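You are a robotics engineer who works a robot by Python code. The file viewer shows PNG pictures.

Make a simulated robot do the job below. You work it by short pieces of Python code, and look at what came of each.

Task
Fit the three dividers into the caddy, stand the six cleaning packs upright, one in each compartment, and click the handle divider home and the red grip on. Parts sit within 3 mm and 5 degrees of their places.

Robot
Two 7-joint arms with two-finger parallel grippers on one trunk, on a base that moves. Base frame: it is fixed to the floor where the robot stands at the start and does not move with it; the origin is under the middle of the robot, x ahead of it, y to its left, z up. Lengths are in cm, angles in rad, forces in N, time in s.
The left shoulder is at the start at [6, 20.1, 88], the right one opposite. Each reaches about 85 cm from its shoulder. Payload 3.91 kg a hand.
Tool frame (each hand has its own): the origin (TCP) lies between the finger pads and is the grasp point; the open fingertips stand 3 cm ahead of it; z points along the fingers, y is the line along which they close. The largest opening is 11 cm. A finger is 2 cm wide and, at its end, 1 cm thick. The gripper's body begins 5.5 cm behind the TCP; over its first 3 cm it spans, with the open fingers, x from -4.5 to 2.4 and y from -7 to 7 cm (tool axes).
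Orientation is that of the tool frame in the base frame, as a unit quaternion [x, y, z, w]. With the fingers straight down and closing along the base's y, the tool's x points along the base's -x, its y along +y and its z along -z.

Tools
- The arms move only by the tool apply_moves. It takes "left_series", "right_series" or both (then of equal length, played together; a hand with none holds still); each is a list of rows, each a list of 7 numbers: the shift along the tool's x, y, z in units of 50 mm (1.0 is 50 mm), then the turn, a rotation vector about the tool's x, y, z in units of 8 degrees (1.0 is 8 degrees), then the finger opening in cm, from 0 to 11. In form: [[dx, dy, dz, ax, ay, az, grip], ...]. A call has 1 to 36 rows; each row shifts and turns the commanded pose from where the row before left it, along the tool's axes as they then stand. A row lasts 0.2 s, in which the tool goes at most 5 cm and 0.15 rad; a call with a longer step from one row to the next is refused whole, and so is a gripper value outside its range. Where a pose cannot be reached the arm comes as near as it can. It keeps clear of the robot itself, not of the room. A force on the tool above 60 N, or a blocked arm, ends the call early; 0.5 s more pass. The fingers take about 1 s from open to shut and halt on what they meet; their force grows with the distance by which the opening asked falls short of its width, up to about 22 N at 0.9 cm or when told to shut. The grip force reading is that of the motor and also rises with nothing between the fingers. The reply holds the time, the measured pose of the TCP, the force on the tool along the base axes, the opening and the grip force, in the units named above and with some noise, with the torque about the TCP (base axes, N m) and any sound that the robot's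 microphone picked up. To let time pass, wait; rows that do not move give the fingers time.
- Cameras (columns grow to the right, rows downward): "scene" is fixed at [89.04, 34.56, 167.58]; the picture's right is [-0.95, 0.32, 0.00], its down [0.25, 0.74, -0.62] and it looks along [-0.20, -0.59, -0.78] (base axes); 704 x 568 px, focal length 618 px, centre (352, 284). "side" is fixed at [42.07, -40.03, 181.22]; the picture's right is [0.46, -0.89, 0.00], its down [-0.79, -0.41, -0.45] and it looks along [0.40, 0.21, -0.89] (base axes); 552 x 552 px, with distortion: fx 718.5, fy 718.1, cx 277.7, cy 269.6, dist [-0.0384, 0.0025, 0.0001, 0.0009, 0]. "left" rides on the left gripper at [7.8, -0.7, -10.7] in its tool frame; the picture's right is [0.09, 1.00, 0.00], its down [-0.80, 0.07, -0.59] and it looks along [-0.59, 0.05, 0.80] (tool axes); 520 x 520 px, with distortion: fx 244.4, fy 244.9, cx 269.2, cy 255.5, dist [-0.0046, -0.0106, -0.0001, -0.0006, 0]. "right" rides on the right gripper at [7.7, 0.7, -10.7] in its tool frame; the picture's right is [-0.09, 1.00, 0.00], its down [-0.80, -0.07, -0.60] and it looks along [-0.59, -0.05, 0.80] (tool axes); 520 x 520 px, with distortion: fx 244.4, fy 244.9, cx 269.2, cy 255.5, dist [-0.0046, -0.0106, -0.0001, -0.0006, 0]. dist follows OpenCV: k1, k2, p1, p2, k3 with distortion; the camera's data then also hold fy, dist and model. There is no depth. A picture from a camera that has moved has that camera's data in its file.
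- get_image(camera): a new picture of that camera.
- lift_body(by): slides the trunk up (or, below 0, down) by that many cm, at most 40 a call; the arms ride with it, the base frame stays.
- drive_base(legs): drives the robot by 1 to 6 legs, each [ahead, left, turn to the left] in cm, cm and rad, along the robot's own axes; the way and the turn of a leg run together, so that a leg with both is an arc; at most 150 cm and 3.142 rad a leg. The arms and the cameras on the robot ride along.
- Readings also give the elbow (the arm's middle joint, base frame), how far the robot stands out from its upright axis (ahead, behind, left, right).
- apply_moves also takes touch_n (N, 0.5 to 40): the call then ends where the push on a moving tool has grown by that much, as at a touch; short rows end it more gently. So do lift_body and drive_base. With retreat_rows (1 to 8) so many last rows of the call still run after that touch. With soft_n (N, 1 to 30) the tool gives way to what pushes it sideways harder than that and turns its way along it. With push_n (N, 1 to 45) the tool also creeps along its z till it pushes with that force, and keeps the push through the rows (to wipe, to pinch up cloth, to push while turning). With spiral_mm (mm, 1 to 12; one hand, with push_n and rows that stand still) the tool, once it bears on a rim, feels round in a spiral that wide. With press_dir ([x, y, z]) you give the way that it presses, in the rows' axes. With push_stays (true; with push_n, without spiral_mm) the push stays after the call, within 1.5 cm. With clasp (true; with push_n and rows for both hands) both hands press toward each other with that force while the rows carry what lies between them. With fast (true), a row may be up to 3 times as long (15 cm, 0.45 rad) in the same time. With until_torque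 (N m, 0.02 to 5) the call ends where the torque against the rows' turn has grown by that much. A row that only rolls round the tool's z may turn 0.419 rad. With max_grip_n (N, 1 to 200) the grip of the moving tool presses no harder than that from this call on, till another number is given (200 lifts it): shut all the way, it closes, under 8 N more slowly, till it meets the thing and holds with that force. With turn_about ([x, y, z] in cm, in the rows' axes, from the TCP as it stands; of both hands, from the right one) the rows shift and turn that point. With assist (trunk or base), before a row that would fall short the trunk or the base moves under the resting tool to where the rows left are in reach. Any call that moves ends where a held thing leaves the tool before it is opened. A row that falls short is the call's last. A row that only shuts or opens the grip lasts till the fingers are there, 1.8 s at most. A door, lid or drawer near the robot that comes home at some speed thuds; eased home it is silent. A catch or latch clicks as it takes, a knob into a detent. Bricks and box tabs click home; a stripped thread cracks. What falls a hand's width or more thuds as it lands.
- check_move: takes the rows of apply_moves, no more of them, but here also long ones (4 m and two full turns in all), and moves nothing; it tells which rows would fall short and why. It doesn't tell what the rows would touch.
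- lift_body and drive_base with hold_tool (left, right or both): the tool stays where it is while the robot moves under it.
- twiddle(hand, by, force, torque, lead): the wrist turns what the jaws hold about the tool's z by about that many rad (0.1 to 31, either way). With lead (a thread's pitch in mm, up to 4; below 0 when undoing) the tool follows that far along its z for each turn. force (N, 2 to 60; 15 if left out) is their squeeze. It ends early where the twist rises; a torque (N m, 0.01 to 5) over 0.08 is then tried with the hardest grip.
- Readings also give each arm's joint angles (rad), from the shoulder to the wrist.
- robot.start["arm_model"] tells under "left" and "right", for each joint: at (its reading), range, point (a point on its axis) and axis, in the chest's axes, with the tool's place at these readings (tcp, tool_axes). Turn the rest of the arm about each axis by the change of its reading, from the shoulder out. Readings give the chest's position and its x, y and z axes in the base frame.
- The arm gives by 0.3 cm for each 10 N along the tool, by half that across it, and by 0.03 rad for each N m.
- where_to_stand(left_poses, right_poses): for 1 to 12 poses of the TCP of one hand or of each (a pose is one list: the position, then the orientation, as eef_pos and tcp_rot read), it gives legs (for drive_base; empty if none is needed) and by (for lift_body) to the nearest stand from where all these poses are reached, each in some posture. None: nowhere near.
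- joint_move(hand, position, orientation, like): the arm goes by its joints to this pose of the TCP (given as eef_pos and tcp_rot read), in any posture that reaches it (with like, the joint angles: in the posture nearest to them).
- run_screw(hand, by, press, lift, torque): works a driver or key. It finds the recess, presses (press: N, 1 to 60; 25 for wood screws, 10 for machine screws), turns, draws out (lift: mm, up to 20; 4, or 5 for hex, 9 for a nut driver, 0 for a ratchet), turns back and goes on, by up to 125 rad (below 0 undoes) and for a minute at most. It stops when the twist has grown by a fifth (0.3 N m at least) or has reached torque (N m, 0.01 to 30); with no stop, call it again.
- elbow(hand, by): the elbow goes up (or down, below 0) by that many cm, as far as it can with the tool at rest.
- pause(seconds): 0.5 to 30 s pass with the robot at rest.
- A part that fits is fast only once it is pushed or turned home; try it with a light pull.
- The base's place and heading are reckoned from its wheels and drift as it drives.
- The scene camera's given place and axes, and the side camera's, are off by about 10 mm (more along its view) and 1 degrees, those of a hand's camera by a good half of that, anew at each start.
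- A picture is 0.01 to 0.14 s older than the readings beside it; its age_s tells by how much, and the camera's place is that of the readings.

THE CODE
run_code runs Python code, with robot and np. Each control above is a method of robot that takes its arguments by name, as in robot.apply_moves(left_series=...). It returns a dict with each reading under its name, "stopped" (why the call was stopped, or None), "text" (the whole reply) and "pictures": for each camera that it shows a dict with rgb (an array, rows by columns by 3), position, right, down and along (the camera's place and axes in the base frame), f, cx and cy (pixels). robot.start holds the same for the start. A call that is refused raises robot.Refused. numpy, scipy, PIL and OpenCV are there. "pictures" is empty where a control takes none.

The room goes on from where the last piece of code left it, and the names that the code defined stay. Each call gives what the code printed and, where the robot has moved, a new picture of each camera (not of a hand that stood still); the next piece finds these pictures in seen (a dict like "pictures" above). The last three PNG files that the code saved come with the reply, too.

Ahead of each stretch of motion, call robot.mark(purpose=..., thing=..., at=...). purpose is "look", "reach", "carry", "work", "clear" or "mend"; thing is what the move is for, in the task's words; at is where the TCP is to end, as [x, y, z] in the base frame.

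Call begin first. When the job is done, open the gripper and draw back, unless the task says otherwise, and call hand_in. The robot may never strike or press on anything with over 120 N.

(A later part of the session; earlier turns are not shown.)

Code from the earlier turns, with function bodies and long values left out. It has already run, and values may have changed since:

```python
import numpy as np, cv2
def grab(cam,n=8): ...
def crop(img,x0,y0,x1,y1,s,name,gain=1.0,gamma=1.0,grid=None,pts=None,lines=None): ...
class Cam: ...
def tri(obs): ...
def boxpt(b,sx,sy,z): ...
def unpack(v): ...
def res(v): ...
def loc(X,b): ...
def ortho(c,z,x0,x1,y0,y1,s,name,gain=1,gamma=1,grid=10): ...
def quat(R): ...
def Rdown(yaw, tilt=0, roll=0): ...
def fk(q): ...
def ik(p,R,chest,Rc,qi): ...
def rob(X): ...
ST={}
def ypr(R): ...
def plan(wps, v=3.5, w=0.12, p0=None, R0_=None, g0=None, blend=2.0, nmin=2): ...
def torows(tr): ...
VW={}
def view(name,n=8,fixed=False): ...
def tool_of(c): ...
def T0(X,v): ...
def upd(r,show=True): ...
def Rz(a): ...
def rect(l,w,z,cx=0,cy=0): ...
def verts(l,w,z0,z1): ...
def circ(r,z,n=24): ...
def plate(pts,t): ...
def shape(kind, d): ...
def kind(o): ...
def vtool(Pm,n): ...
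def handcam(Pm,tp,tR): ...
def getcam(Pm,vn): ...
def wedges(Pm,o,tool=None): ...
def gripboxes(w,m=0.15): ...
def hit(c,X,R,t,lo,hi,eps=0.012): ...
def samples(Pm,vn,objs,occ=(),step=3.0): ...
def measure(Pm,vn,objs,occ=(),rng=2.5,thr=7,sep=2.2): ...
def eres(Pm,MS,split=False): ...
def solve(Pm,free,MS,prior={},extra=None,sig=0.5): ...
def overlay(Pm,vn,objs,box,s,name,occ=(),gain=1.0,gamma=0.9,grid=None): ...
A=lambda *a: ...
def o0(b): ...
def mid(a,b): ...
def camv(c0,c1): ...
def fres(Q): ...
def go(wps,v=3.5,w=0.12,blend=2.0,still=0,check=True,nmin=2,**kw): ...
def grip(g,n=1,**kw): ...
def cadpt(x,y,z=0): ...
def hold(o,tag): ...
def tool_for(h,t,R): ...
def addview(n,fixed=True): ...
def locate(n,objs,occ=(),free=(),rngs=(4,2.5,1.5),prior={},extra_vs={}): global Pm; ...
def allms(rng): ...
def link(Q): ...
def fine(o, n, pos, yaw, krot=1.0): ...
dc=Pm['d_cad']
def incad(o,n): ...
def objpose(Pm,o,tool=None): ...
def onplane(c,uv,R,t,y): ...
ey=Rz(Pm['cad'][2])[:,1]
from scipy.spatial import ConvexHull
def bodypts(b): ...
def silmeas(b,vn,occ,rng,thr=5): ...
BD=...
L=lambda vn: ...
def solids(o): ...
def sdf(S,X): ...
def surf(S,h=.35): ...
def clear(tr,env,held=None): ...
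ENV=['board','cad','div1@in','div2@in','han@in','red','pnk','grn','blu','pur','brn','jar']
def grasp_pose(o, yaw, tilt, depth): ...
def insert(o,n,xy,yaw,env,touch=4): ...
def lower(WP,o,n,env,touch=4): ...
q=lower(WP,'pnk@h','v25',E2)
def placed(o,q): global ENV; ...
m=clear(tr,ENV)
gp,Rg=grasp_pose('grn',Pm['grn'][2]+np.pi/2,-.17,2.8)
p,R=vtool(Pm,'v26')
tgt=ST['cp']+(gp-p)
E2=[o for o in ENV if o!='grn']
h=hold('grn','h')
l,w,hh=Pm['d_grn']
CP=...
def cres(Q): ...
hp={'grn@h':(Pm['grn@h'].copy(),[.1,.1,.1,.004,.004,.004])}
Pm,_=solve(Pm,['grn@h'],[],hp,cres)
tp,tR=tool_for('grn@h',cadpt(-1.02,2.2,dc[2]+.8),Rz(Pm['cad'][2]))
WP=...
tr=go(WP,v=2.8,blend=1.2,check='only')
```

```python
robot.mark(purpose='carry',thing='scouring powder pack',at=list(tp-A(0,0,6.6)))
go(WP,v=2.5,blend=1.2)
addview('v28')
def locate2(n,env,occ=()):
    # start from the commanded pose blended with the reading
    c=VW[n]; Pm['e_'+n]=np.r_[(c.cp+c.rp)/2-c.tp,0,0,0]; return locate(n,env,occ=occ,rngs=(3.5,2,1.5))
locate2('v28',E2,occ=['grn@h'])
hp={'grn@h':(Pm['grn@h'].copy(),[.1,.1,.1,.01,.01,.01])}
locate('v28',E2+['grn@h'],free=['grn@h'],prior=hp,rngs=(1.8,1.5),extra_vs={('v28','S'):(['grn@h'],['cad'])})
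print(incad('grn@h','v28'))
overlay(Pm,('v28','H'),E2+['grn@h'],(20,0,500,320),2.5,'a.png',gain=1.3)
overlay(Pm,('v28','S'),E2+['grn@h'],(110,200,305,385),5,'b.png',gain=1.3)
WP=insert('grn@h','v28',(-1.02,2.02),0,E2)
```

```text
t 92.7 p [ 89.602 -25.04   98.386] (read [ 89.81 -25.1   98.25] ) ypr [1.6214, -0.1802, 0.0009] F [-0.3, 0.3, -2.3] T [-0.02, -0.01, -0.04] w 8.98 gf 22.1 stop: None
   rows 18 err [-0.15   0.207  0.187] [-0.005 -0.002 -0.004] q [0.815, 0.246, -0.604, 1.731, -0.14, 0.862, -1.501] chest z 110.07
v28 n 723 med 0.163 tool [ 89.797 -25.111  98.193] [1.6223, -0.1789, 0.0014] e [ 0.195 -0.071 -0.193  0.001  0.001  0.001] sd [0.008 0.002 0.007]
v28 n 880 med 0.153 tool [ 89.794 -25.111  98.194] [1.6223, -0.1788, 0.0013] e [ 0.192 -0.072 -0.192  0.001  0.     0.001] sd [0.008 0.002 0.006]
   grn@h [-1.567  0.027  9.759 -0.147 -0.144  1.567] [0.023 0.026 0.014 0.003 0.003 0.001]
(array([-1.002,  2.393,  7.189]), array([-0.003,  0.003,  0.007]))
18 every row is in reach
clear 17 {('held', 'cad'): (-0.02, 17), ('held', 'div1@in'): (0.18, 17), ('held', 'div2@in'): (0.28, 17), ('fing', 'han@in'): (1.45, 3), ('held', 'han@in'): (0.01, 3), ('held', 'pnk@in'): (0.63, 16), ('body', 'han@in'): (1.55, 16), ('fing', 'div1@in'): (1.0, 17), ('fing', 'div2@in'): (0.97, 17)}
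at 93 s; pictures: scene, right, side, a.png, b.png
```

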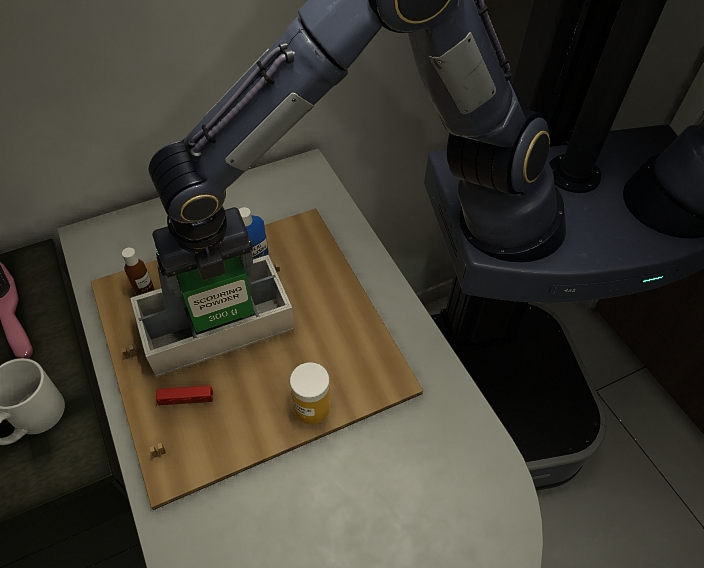

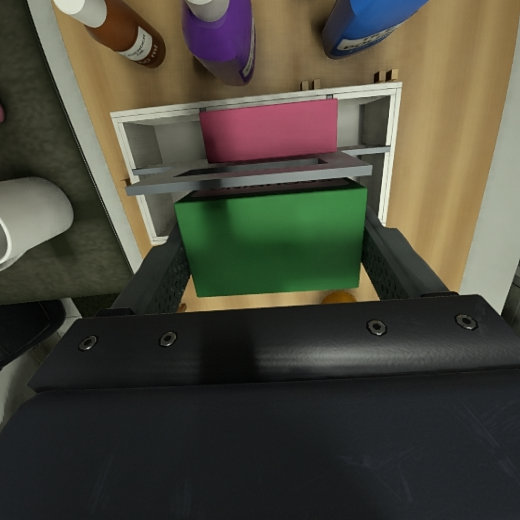

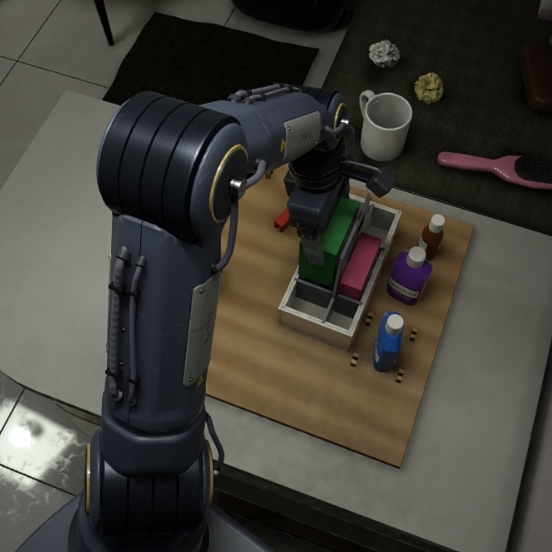

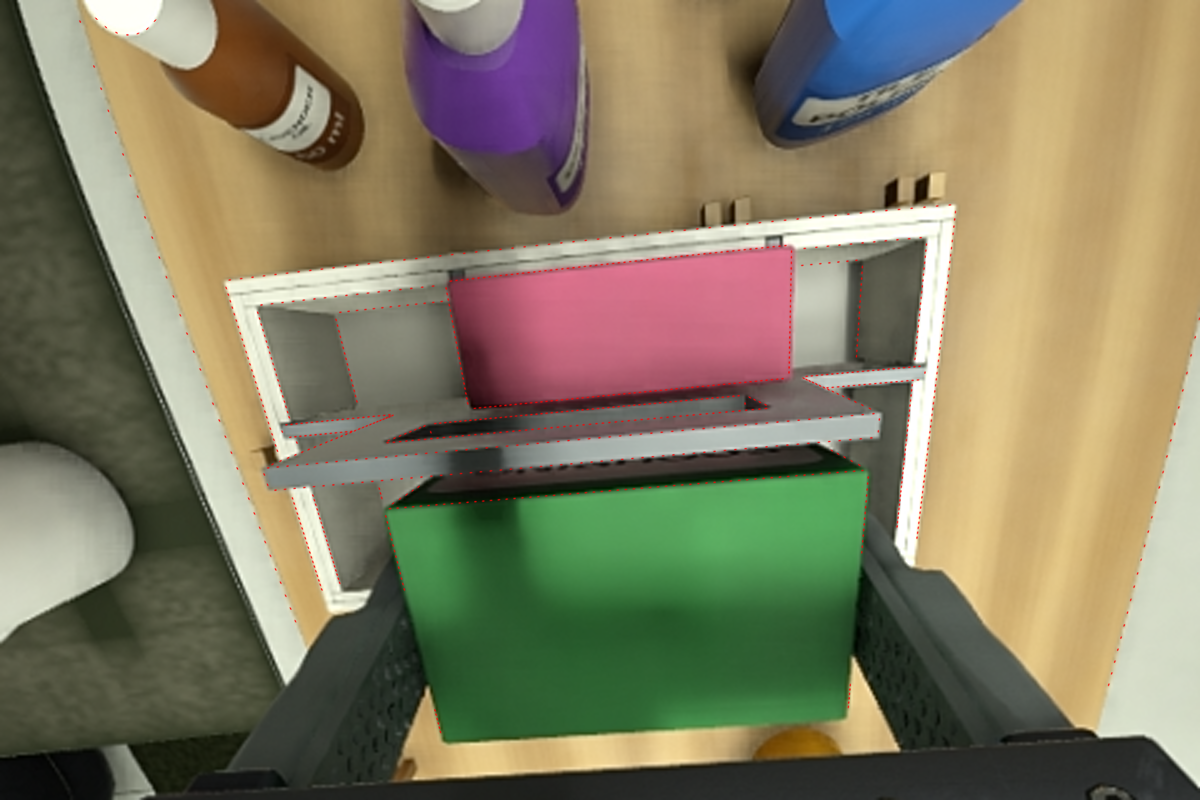

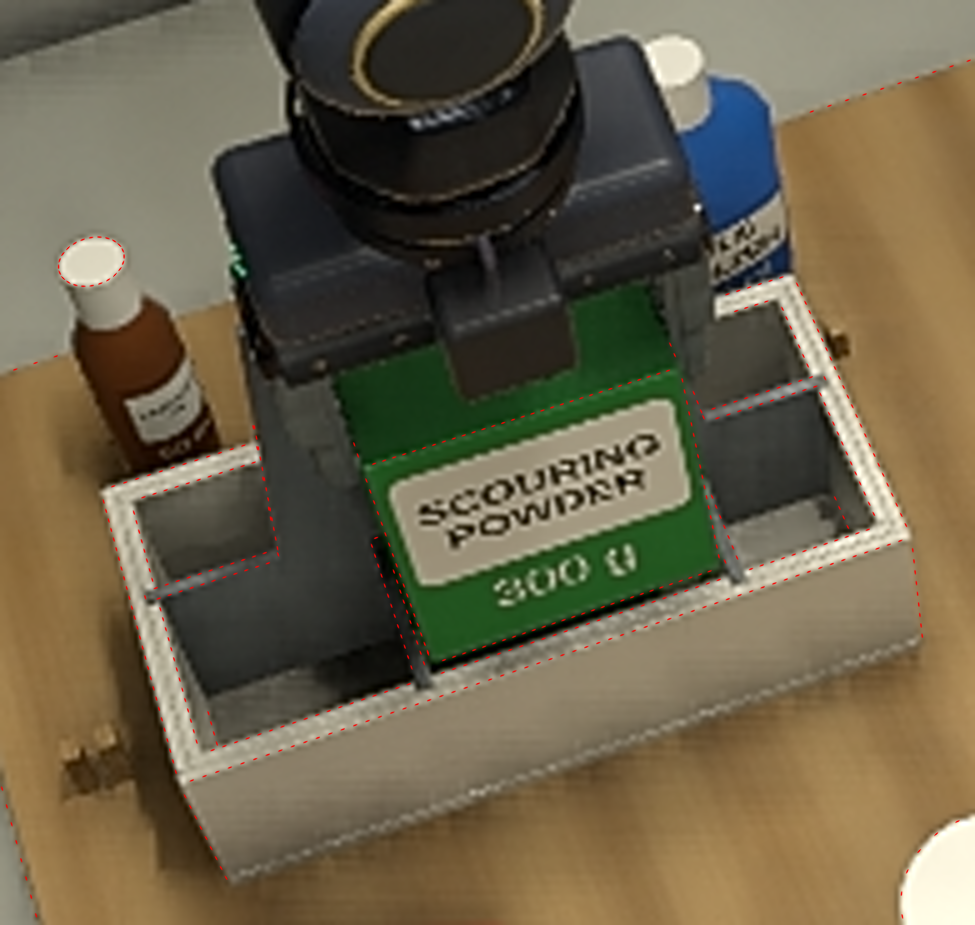

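```python
WP=insert('grn@h','v28',(-1.02,2.06),0,E2)
def lower(WP,o,n,env,touch=4):
    r=go(WP,v=.45,blend=0,touch_n=touch,still=2)
    addview(n); p,R=locate2(n,env,occ=[o])
    if r['stopped']: ST['cp']=np.r_[WP[-1][0][:2],p[2]]; ST['cR']=WP[-1][1]; VW[n].cp=ST['cp'].copy(); VW[n].cR=ST['cR']
    q=incad(o,n); print(q); return q
q=lower(WP,'grn@h','v29',E2,touch=5)
overlay(Pm,('v29','H'),E2+['grn@h'],(20,0,500,320),2.5,'a.png',gain=1.3)
```

```text
18 every row is in reach
clear 17 {('held', 'cad'): (-0.02, 17), ('held', 'div1@in'): (0.18, 17), ('held', 'div2@in'): (0.28, 17), ('fing', 'han@in'): (1.49, 3), ('held', 'han@in'): (0.05, 3), ('held', 'pnk@in'): (0.67, 16), ('body', 'han@in'): (1.59, 16), ('fing', 'div1@in'): (0.99, 17), ('fing', 'div2@in'): (0.97, 17)}
t 97.2 p [ 89.72  -25.53   91.807] (read [ 89.71 -25.43  91.82] ) ypr [1.6203, -0.1802, -0.0002] F [0.1, 0.2, -2.5] T [0.0, 0.02, -0.01] w 8.98 gf 21.8 stop: stopped in row 20 (right hand): the force on the tool changed by as much as was asked; the commanded pose now lies on the row's line, as far along as the tool got
   > right_mean force: [-2.59, -0.08, 1.8]
   > stopped in row 20 (right hand): the force on the tool changed by as much as was asked; the commanded pose now lies on the row's line, as far along as the tool got
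   rows 20 err [-0.032  0.051  0.328] [-0.005 -0.003 -0.005] q [0.904, 0.393, -0.564, 1.766, -0.052, 0.682, -1.553] chest z 110.06
v29 n 920 med 0.22 tool [ 89.761 -25.497  91.695] [1.626, -0.1789, 0.0016] e [ 0.041  0.033 -0.112  0.001  0.002  0.005] sd [0.003 0.001 0.004]
(array([-1.058,  2.009,  0.689]), array([0.   , 0.004, 0.007]))
at 97 s; pictures: scene, right, side, a.png
```

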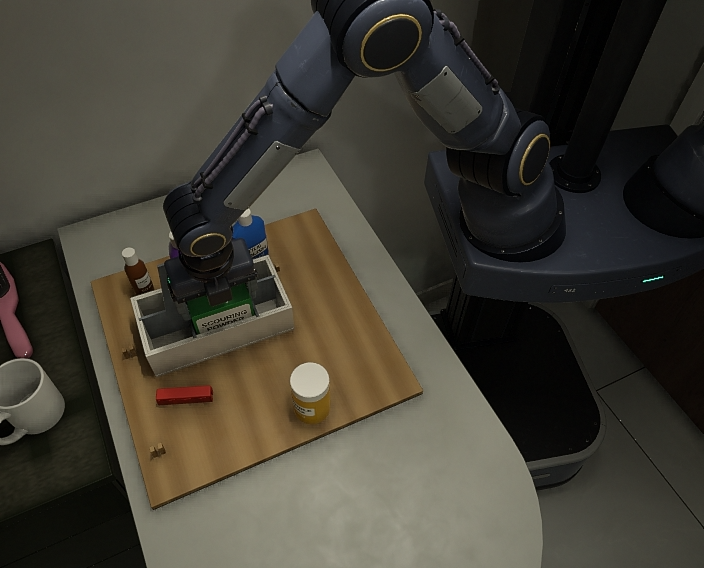

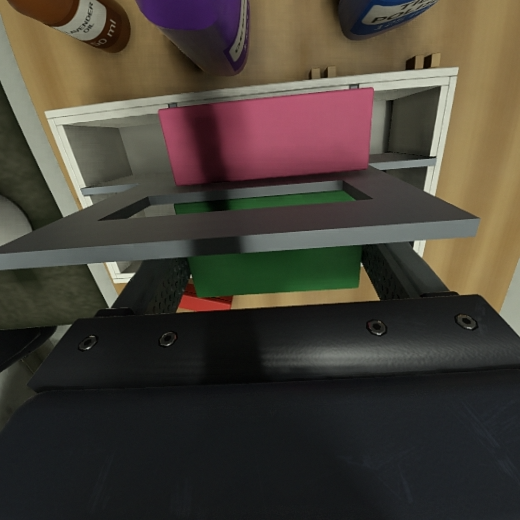

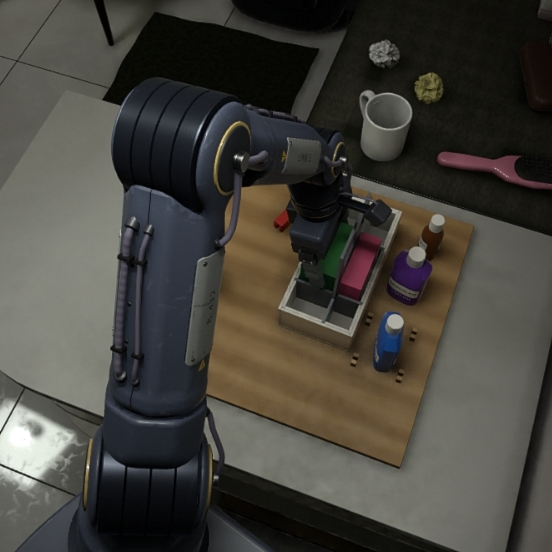

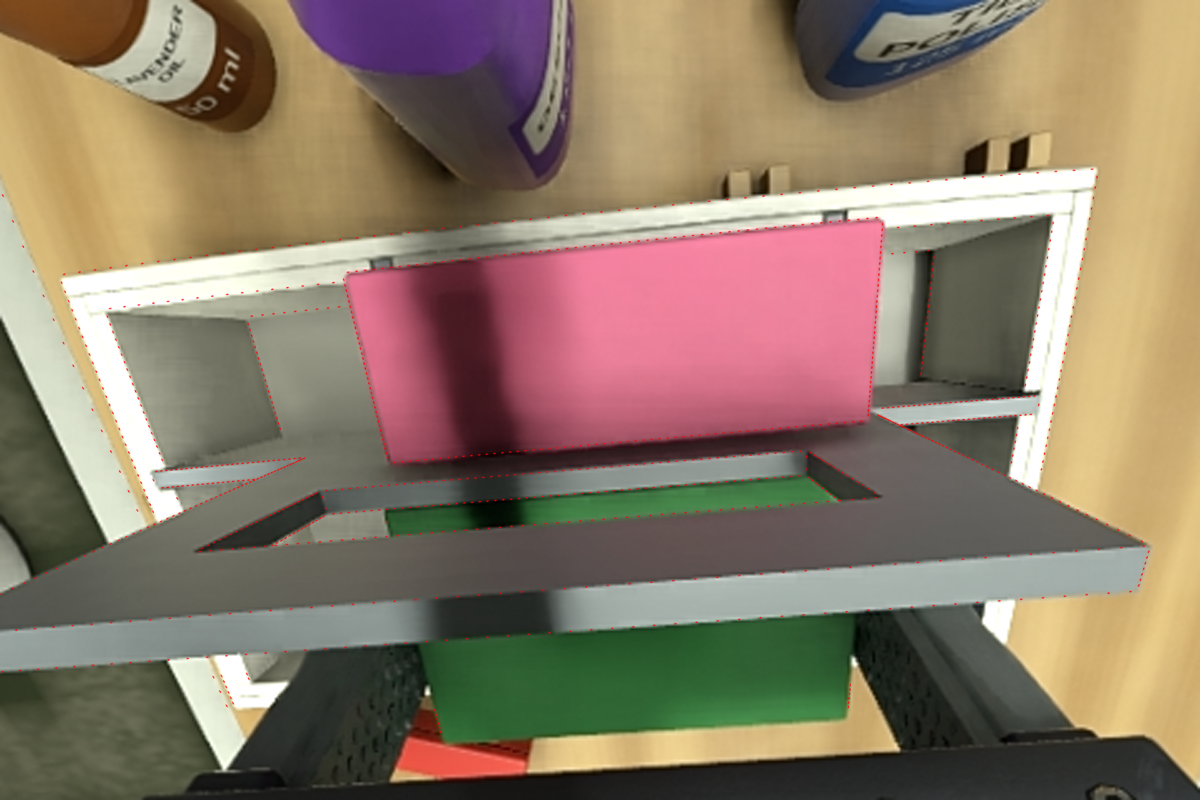

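```python
placed('grn',q)
gp,Rg=grasp_pose('jar',.85,-.12,2.1); print(gp)
WP=[(ST['cp']+ey*.8+A(0,0,5),ST['cR'],10.3),(gp+A(1.5,-3,7),Rdown(1.0,-.12),8),(gp+A(0,0,3.8),Rg,7.6)]
ST['g']=10.2; tr=go(WP,v=3,blend=1.2,check='only'); m=clear(tr,ENV)
assert m>.2
robot.mark(purpose='clear',thing='scouring powder pack',at=list(WP[0][0]))
grip(10.2)
robot.mark(purpose='reach',thing='marble wax pack',at=list(gp))
go(WP,v=3,blend=1.2)
addview('v30'); locate2('v30',ENV)
JP_={'jar':([0,0,0],[1e4,1e4,.001])}
locate('v30',ENV,free=['jar'],prior=JP_,rngs=(2,1.5))
overlay(Pm,('v30','H'),ENV,(20,0,500,320),2.5,'a.png',gain=1.0)
overlay(Pm,('v30','S'),ENV,(110,200,305,385),5,'b.png',gain=1.3)
```

```text
[81.027 -8.182 90.913]
11 every row is in reach
clear 11 {('fing', 'div1@in'): (1.53, 1), ('fing', 'div2@in'): (1.51, 1), ('body', 'han@in'): (1.67, 1), ('fing', 'han@in'): (1.57, 1), ('fing', 'grn@in'): (0.58, 1), ('fing', 'jar'): (1.89, 11)}
t 97.7 p [ 89.727 -25.495  91.818] (read [ 89.94 -25.45  91.78] ) ypr [1.6213, -0.1797, 0.0014] F [0.5, 0.2, -0.5] T [-0.01, 0.01, -0.01] w 10.19 gf 0.1 stop: None
   > right_mean force: [-0.23, 0.08, -1.04]
t 100.4 p [80.971 -8.163 94.757] (read [80.95 -8.13 94.77] ) ypr [0.845, -0.1193, -0.0022] F [-0.5, -0.3, 0.0] T [0.01, -0.02, 0.0] w 7.57 gf 0.0 stop: None
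   rows 11 err [-0.056  0.019  0.044] [-0.001 -0.002 -0.005] q [0.379, 0.328, -0.607, 1.869, -0.089, 0.826, -0.319] chest z 110.07
v30 n 318 med 0.182 tool [80.958 -8.059 94.694] [0.8461, -0.1172, -0.0009] e [-0.012  0.104 -0.063  0.002 -0.     0.001] sd [0.009 0.013 0.01 ]
v30 n 318 med 0.146 tool [80.93  -8.075 94.694] [0.847, -0.1157, -0.0013] e [-0.041  0.088 -0.063  0.003 -0.002  0.002] sd [0.011 0.019 0.01 ]
   jar [80.827 -8.369  0.   ] [0.013 0.016 0.001]
at 100 s; pictures: scene, right, side, a.png, b.png
```

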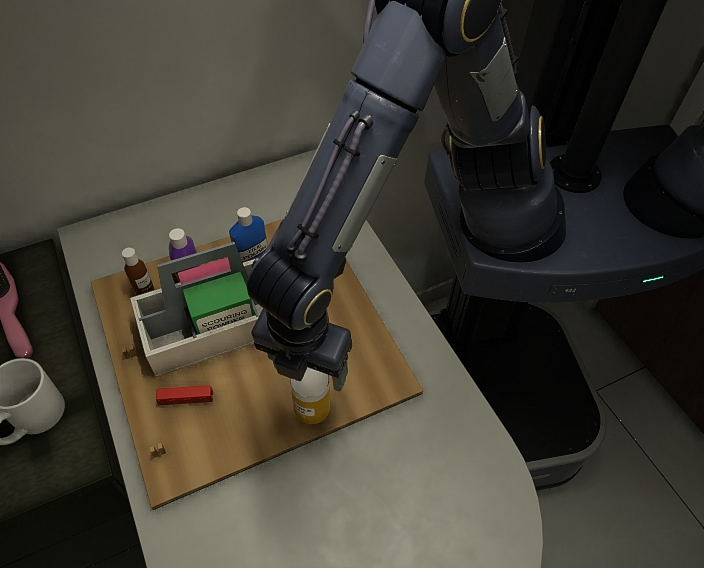

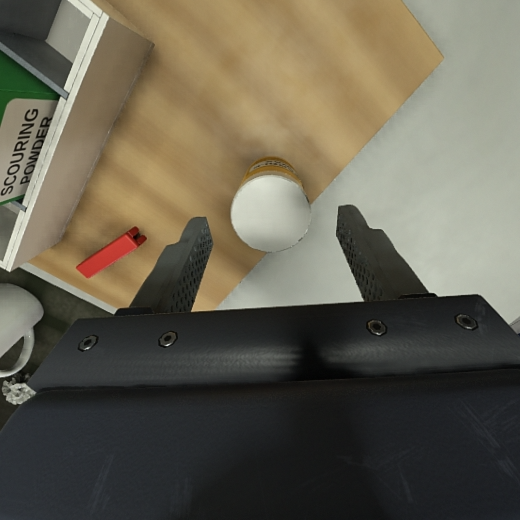

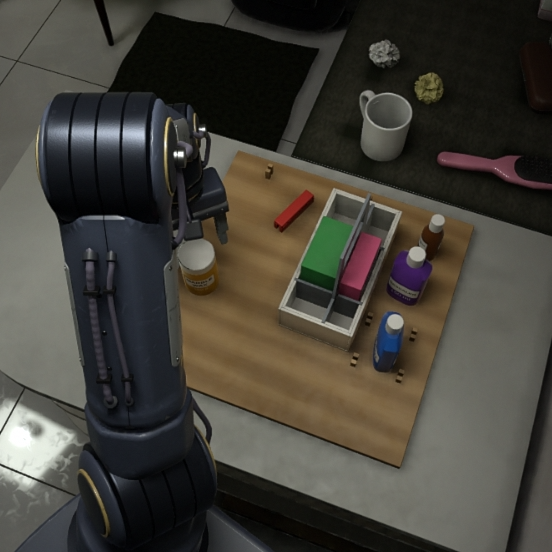

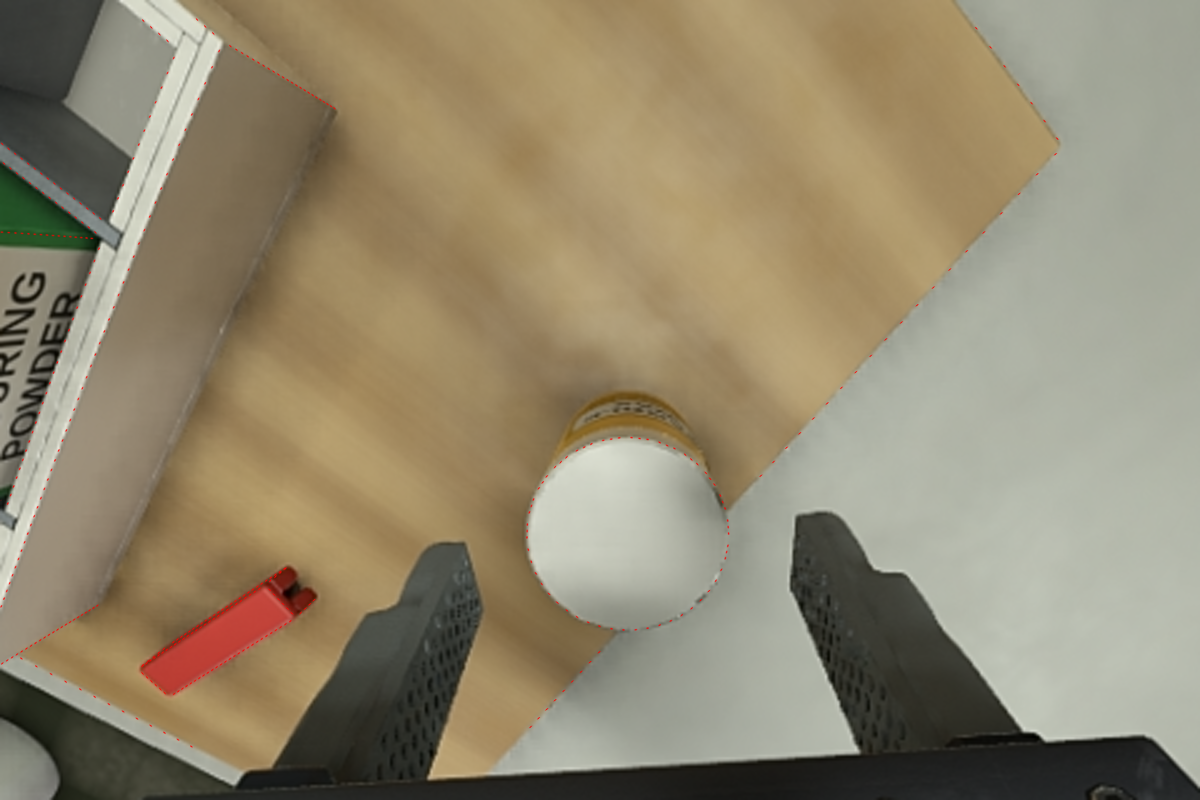

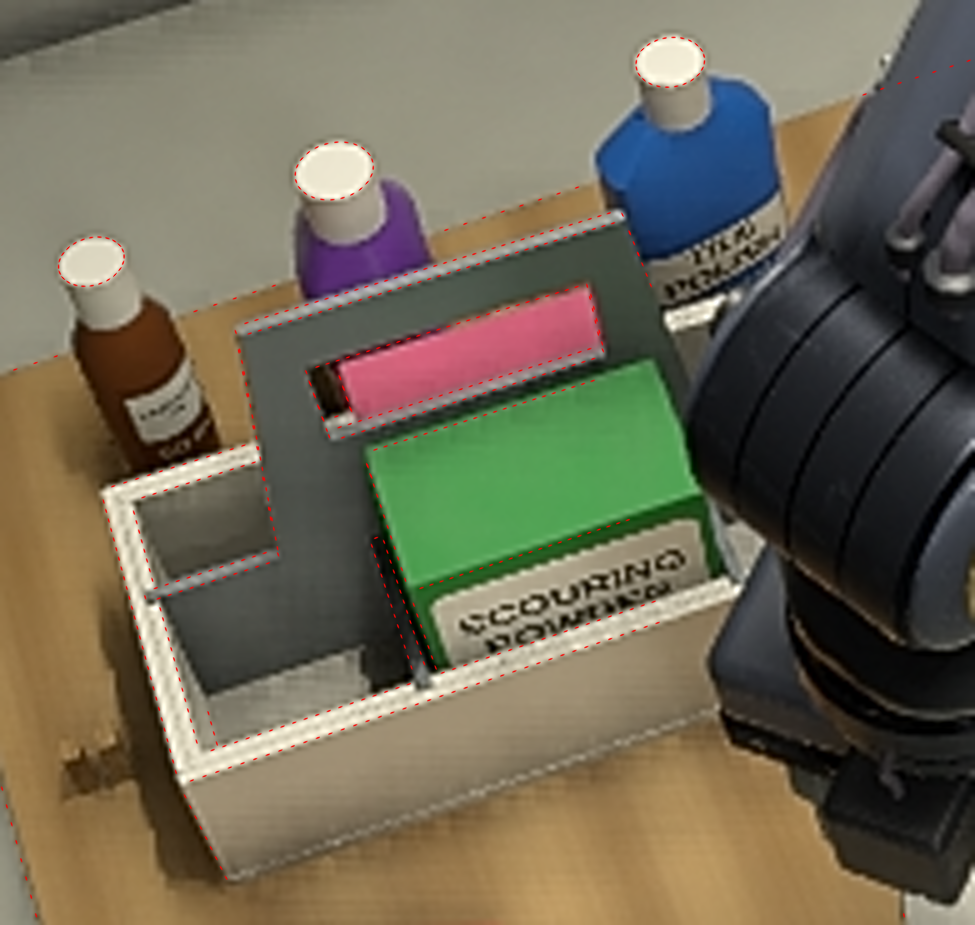

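```python
def take(o,n0,n1,yaw,tilt,depth,w):
    gp,Rg=grasp_pose(o,yaw,tilt,depth)
    p,R=vtool(Pm,n0); tgt=ST['cp']+(gp-p)
    WP=[(tgt,Rg,w)]; tr=go(WP,v=1.4,check='only'); assert clear(tr,ENV)>.3
    r=go(WP,v=1.4); assert not r['stopped']; grip(0)
    addview(n1)
    E2=[x for x in ENV if x!=o]
    ST['p'],ST['R']=locate2(n1,E2,occ=[o])
    h=hold(o,'h'); print(h); h[1]=0
    hp={o+'@h':(h.copy(),[.1,.05,.1,.003,.003,.001])}
    locate(n1,E2+[o+'@h'],free=[o+'@h'],prior=hp,rngs=(3,1.5))
    return E2
E2=take('jar','v30','v31',.85,-.12,2.1,6.8)
JY=-.12
tp,tR=tool_for('jar@h',cadpt(7.5,2.1,dc[2]+.8),Rz(JY)); print(tp,ypr(tR))
WP=[(ST['cp']+A(1,0,4),ST['cR'],0),(A(96,-16,100.5),tR,0),(tp+A(.7,1.0,2.5),tR,0),(tp,tR,0)]
tr=go(WP,v=2.8,blend=1.2,check='only'); clear(tr,E2,'jar@h')
print('at release:'); clear([(tp-A(0,0,6.6),tR,6.3)]*2,E2)
overlay(Pm,('v31','H'),E2+['jar@h'],(20,0,500,320),2.5,'a.png')
```

```text
5 every row is in reach
clear 5 {('fing', 'jar'): (0.5, 5)}
t 101.6 p [81.045 -8.276 90.899] (read [81.13 -8.33 90.89] ) ypr [0.844, -0.1233, 0.0001] F [-0.7, 0.6, 0.3] T [-0.02, 0.01, -0.01] w 6.9 gf 0.2 stop: None
   rows 5 err [-0.026  0.033 -0.033] [-0.002  0.002 -0.006] q [0.447, 0.424, -0.576, 1.878, -0.033, 0.723, -0.368] chest z 110.07
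t 103.0 p [81.063 -8.279 90.921] (read [81.14 -8.33 90.91] ) ypr [0.844, -0.1231, -0.0006] F [0.9, -0.1, 3.1] T [-0.06, -0.01, 0.01] w 5.35 gf 22.1 stop: None
   > right_mean force: [0.09, -0.11, 0.99]
v31 n 130 med 0.163 tool [81.04  -8.181 90.889] [0.846, -0.1207, -0.0016] e [-0.023  0.099 -0.032  0.001 -0.002  0.002] sd [0.013 0.024 0.012]
[-0.895  0.05   9.729 -0.053 -0.113  0.845]
v31 n 176 med 0.169 tool [81.039 -8.179 90.89 ] [0.8461, -0.1207, -0.0017] e [-0.024  0.1   -0.032  0.001 -0.002  0.002] sd [0.013 0.024 0.012]
   jar@h [-0.928  0.004  9.733 -0.052 -0.113  0.845] [0.031 0.023 0.025 0.003 0.003 0.001]
[ 98.45  -24.976  98.084] [ 0.726 -0.121 -0.001]
14 every row is in reach
clear 14 {('held', 'grn@in'): (1.31, 14), ('held', 'han@in'): (0.36, 14), ('held', 'cad'): (0.8, 14), ('held', 'div2@in'): (1.03, 14)}
at release:
clear 1 {('fing', 'cad'): (0.87, 1), ('fing', 'div2@in'): (1.08, 1), ('body', 'han@in'): (1.71, 1), ('fing', 'han@in'): (0.76, 1), ('fing', 'grn@in'): (0.54, 1)}
at 103 s; pictures: scene, right, side, a.png
```

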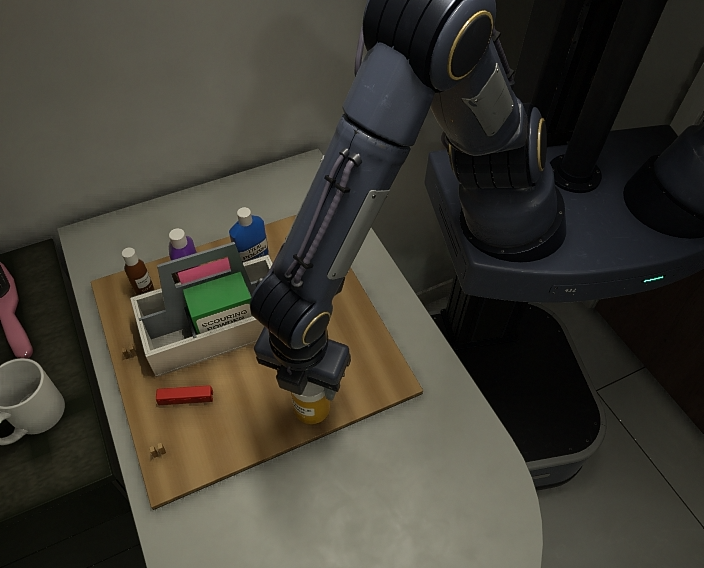

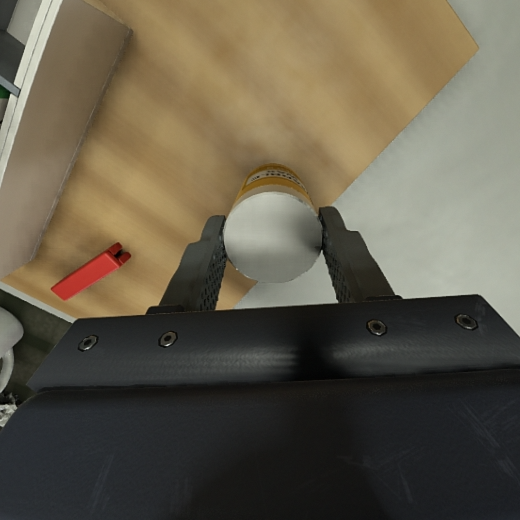

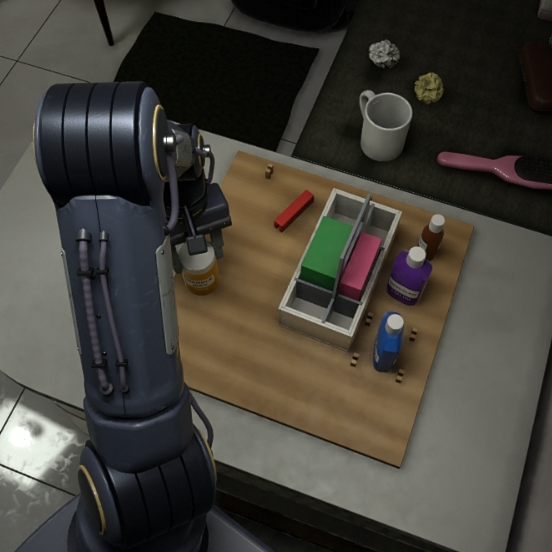

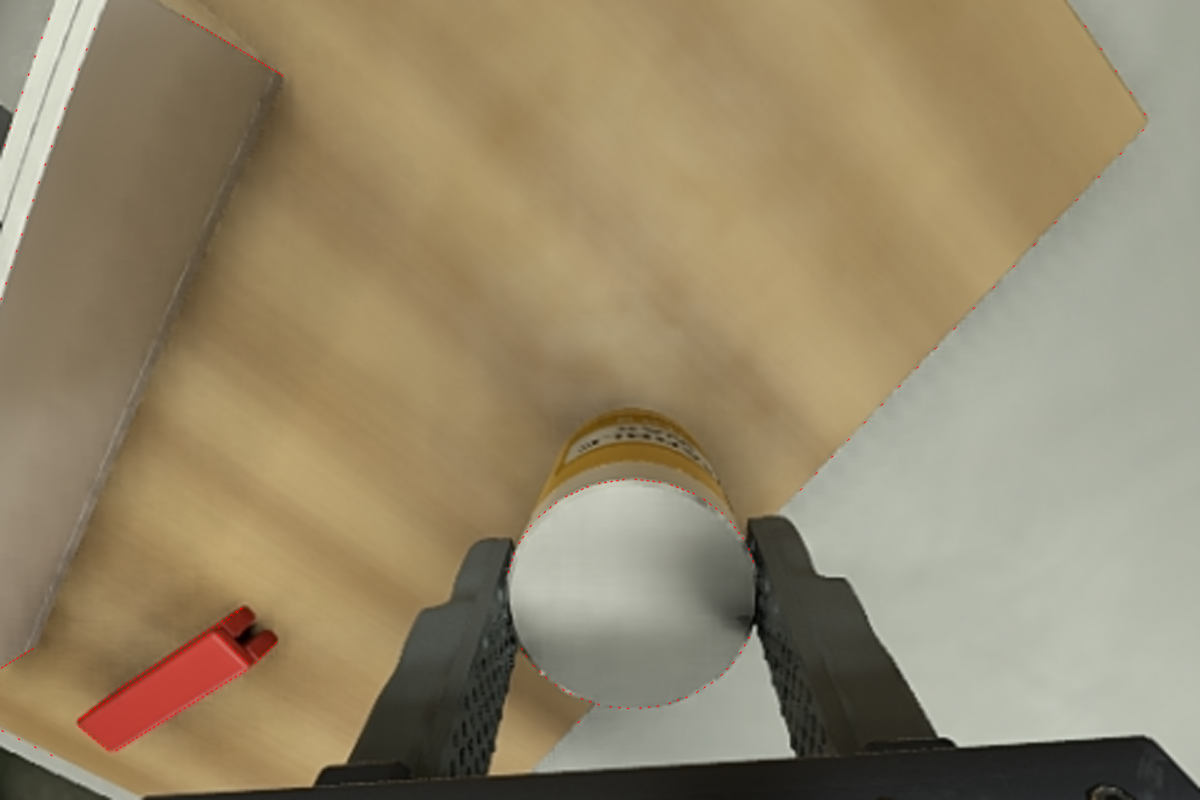

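```python
robot.mark(purpose='carry',thing='marble wax pack',at=list(tp-A(0,0,6.6)))
go(WP,v=2.5,blend=1.2)
addview('v32')
locate2('v32',E2,occ=['jar@h'])
print(incad('jar@h','v32'))
def heldsil(o,vn):
    b=BD[kind(o)].copy(); b[:3]=0; X=bodypts(b)-A(0,0,Pm['zb'][0]); R,t=objpose(Pm,o,vtool(Pm,vn[0])); uv=getcam(Pm,vn).proj(X@R.T+t); hv=ConvexHull(uv).vertices
    P2=uv[np.r_[hv,hv[0]]]; s=np.r_[0,np.cumsum(np.linalg.norm(np.diff(P2,axis=0),axis=1))]; q=np.arange(0,s[-1]-1,2.0)
    f=lambda q:np.stack([np.interp(q,s,P2[:,0]),np.interp(q,s,P2[:,1])],1)
    return [([a,b],(0,255,0)) for a,b in zip(f(q),f(q+.7))]
def overlay2(vn,objs,o,box,s,name,gain=1.2):
    c,S=samples(Pm,vn,objs+[o],(),step=2.0); L=heldsil(o,vn)
    for o_,(I,Tt,uv,tg) in S.items(): L+=[[a-.35*t,a+.35*t] for a,t in zip(uv,tg)]
    return crop(c.img,*box,s,name,gain,.9,lines=L)
overlay2(('v32','H'),E2,'jar@h',(120,60,420,320),4,'a.png')
overlay2(('v32','S'),E2,'jar@h',(100,240,240,385),6,'b.png')
```

```text
t 106.3 p [ 98.47  -25.115  98.064] (read [ 98.57 -25.    98.1 ] ) ypr [0.7234, -0.1207, -0.0109] F [-0.1, 0.0, -1.9] T [0.0, 0.01, -0.02] w 5.35 gf 22.0 stop: None
   rows 15 err [ 0.021 -0.139 -0.02 ] [-0.007 -0.006 -0.002] q [1.004, 0.517, -0.595, 1.258, 0.175, 1.164, -0.85] chest z 110.07
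v32 n 474 med 0.231 tool [ 98.547 -24.967  98.091] [0.7237, -0.1207, -0.0109] e [ 0.077  0.148  0.026 -0.     0.     0.   ] sd [0.008 0.004 0.009]
(array([7.654, 2.03 , 7.193]), array([-0.174, -0.007, -0.006]))
at 106 s; pictures: scene, right, side, a.png, b.png
```

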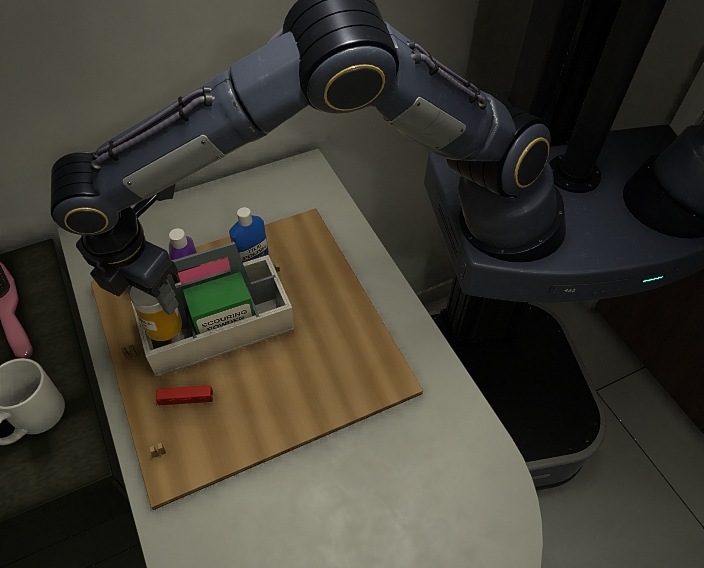

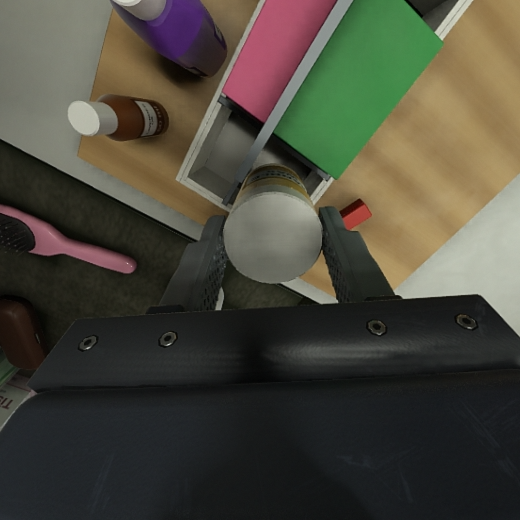

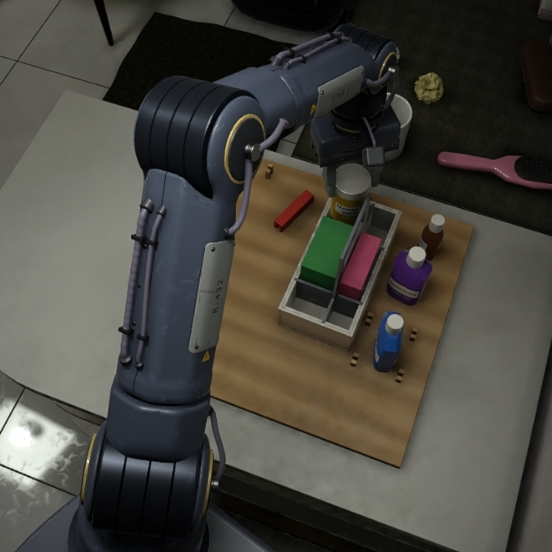

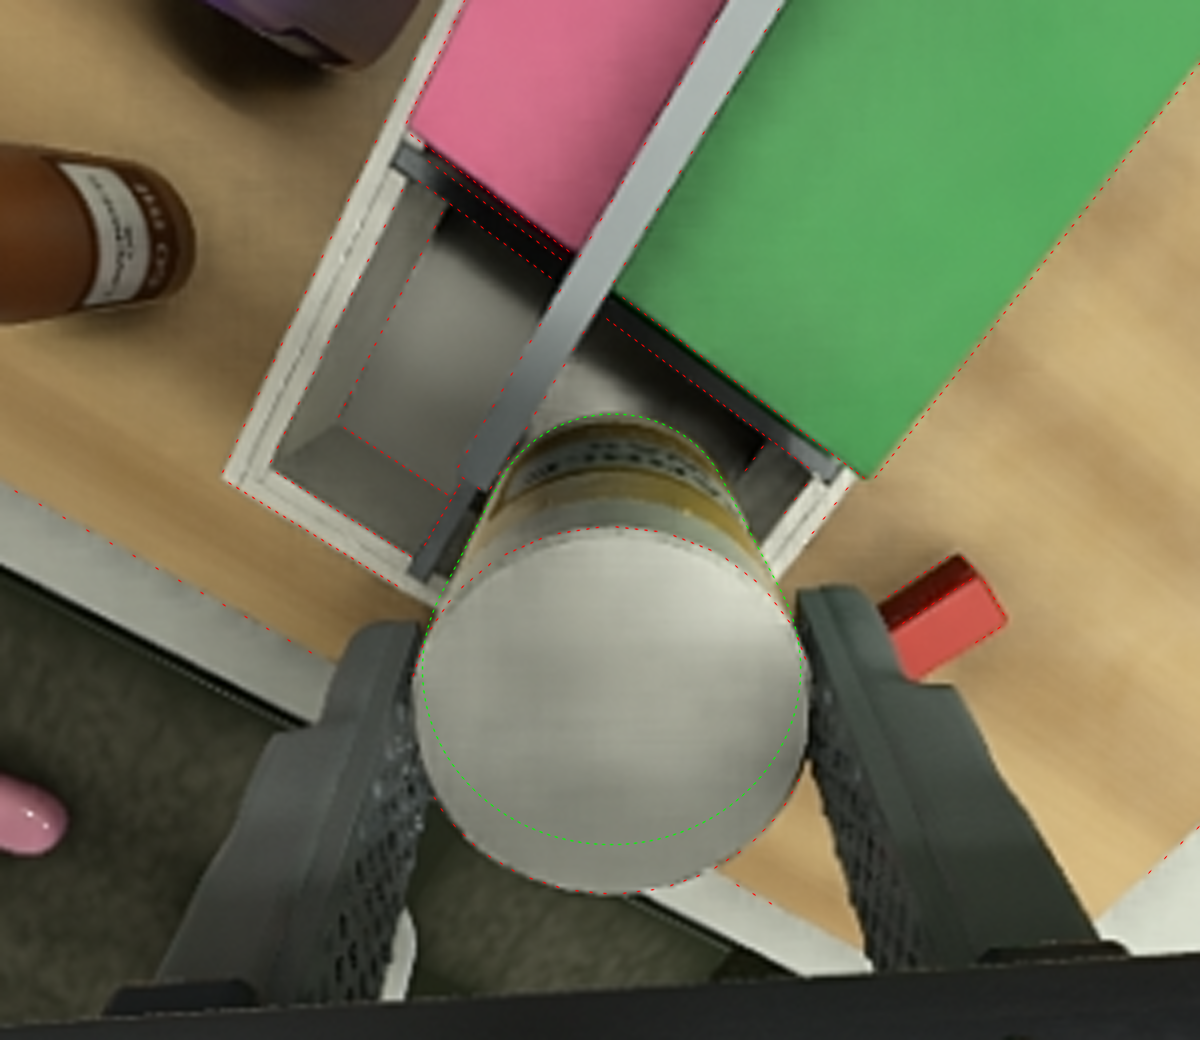

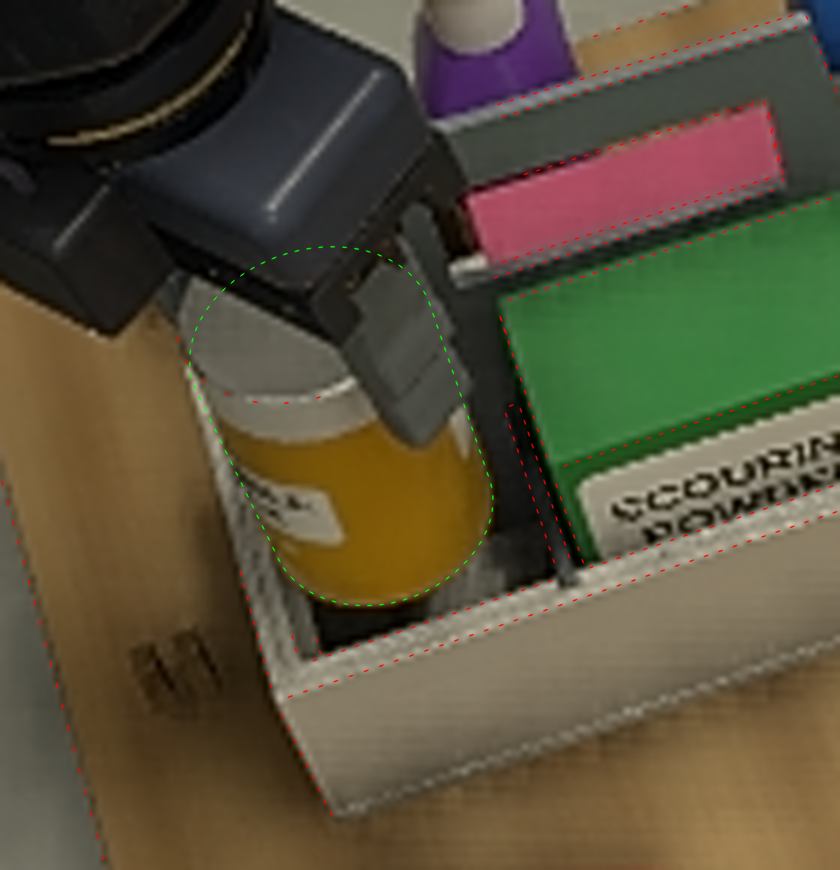

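```python
WP=insert('jar@h','v32',(7.45,2.0),0,E2)
q=lower(WP,'jar@h','v33',E2,touch=5)
overlay2(('v33','S'),E2,'jar@h',(100,240,240,385),6,'b.png');
```

```text
18 every row is in reach
clear 17 {('held', 'cad'): (0.01, 17), ('held', 'div2@in'): (0.44, 3), ('held', 'han@in'): (0.2, 3), ('held', 'grn@in'): (1.11, 17), ('fing', 'han@in'): (0.85, 17), ('fing', 'grn@in'): (0.56, 17), ('body', 'han@in'): (1.54, 17), ('fing', 'cad'): (0.89, 17), ('fing', 'div2@in'): (1.11, 17)}
t 110.5 p [ 98.225 -24.976  91.586] (read [ 98.3  -24.95  91.44] ) ypr [0.723, -0.1217, -0.0085] F [0.7, -0.8, 3.0] T [0.01, 0.06, 0.02] w 5.35 gf 21.9 stop: None
   > right_mean force: [0.11, -0.59, 1.92]
   rows 20 err [-0.023  0.041  0.227] [-0.006 -0.004 -0.002] q [1.028, 0.627, -0.586, 1.302, 0.239, 1.026, -0.881] chest z 110.02
v33 n 375 med 0.301 tool [ 98.301 -24.947  91.54 ] [0.7246, -0.1207, -0.011] e [ 0.075  0.029 -0.046 -0.001 -0.002  0.002] sd [0.004 0.003 0.006]
(array([7.41 , 2.063, 0.642]), array([-0.173, -0.007, -0.006]))
at 111 s; pictures: scene, right, side, b.png
```

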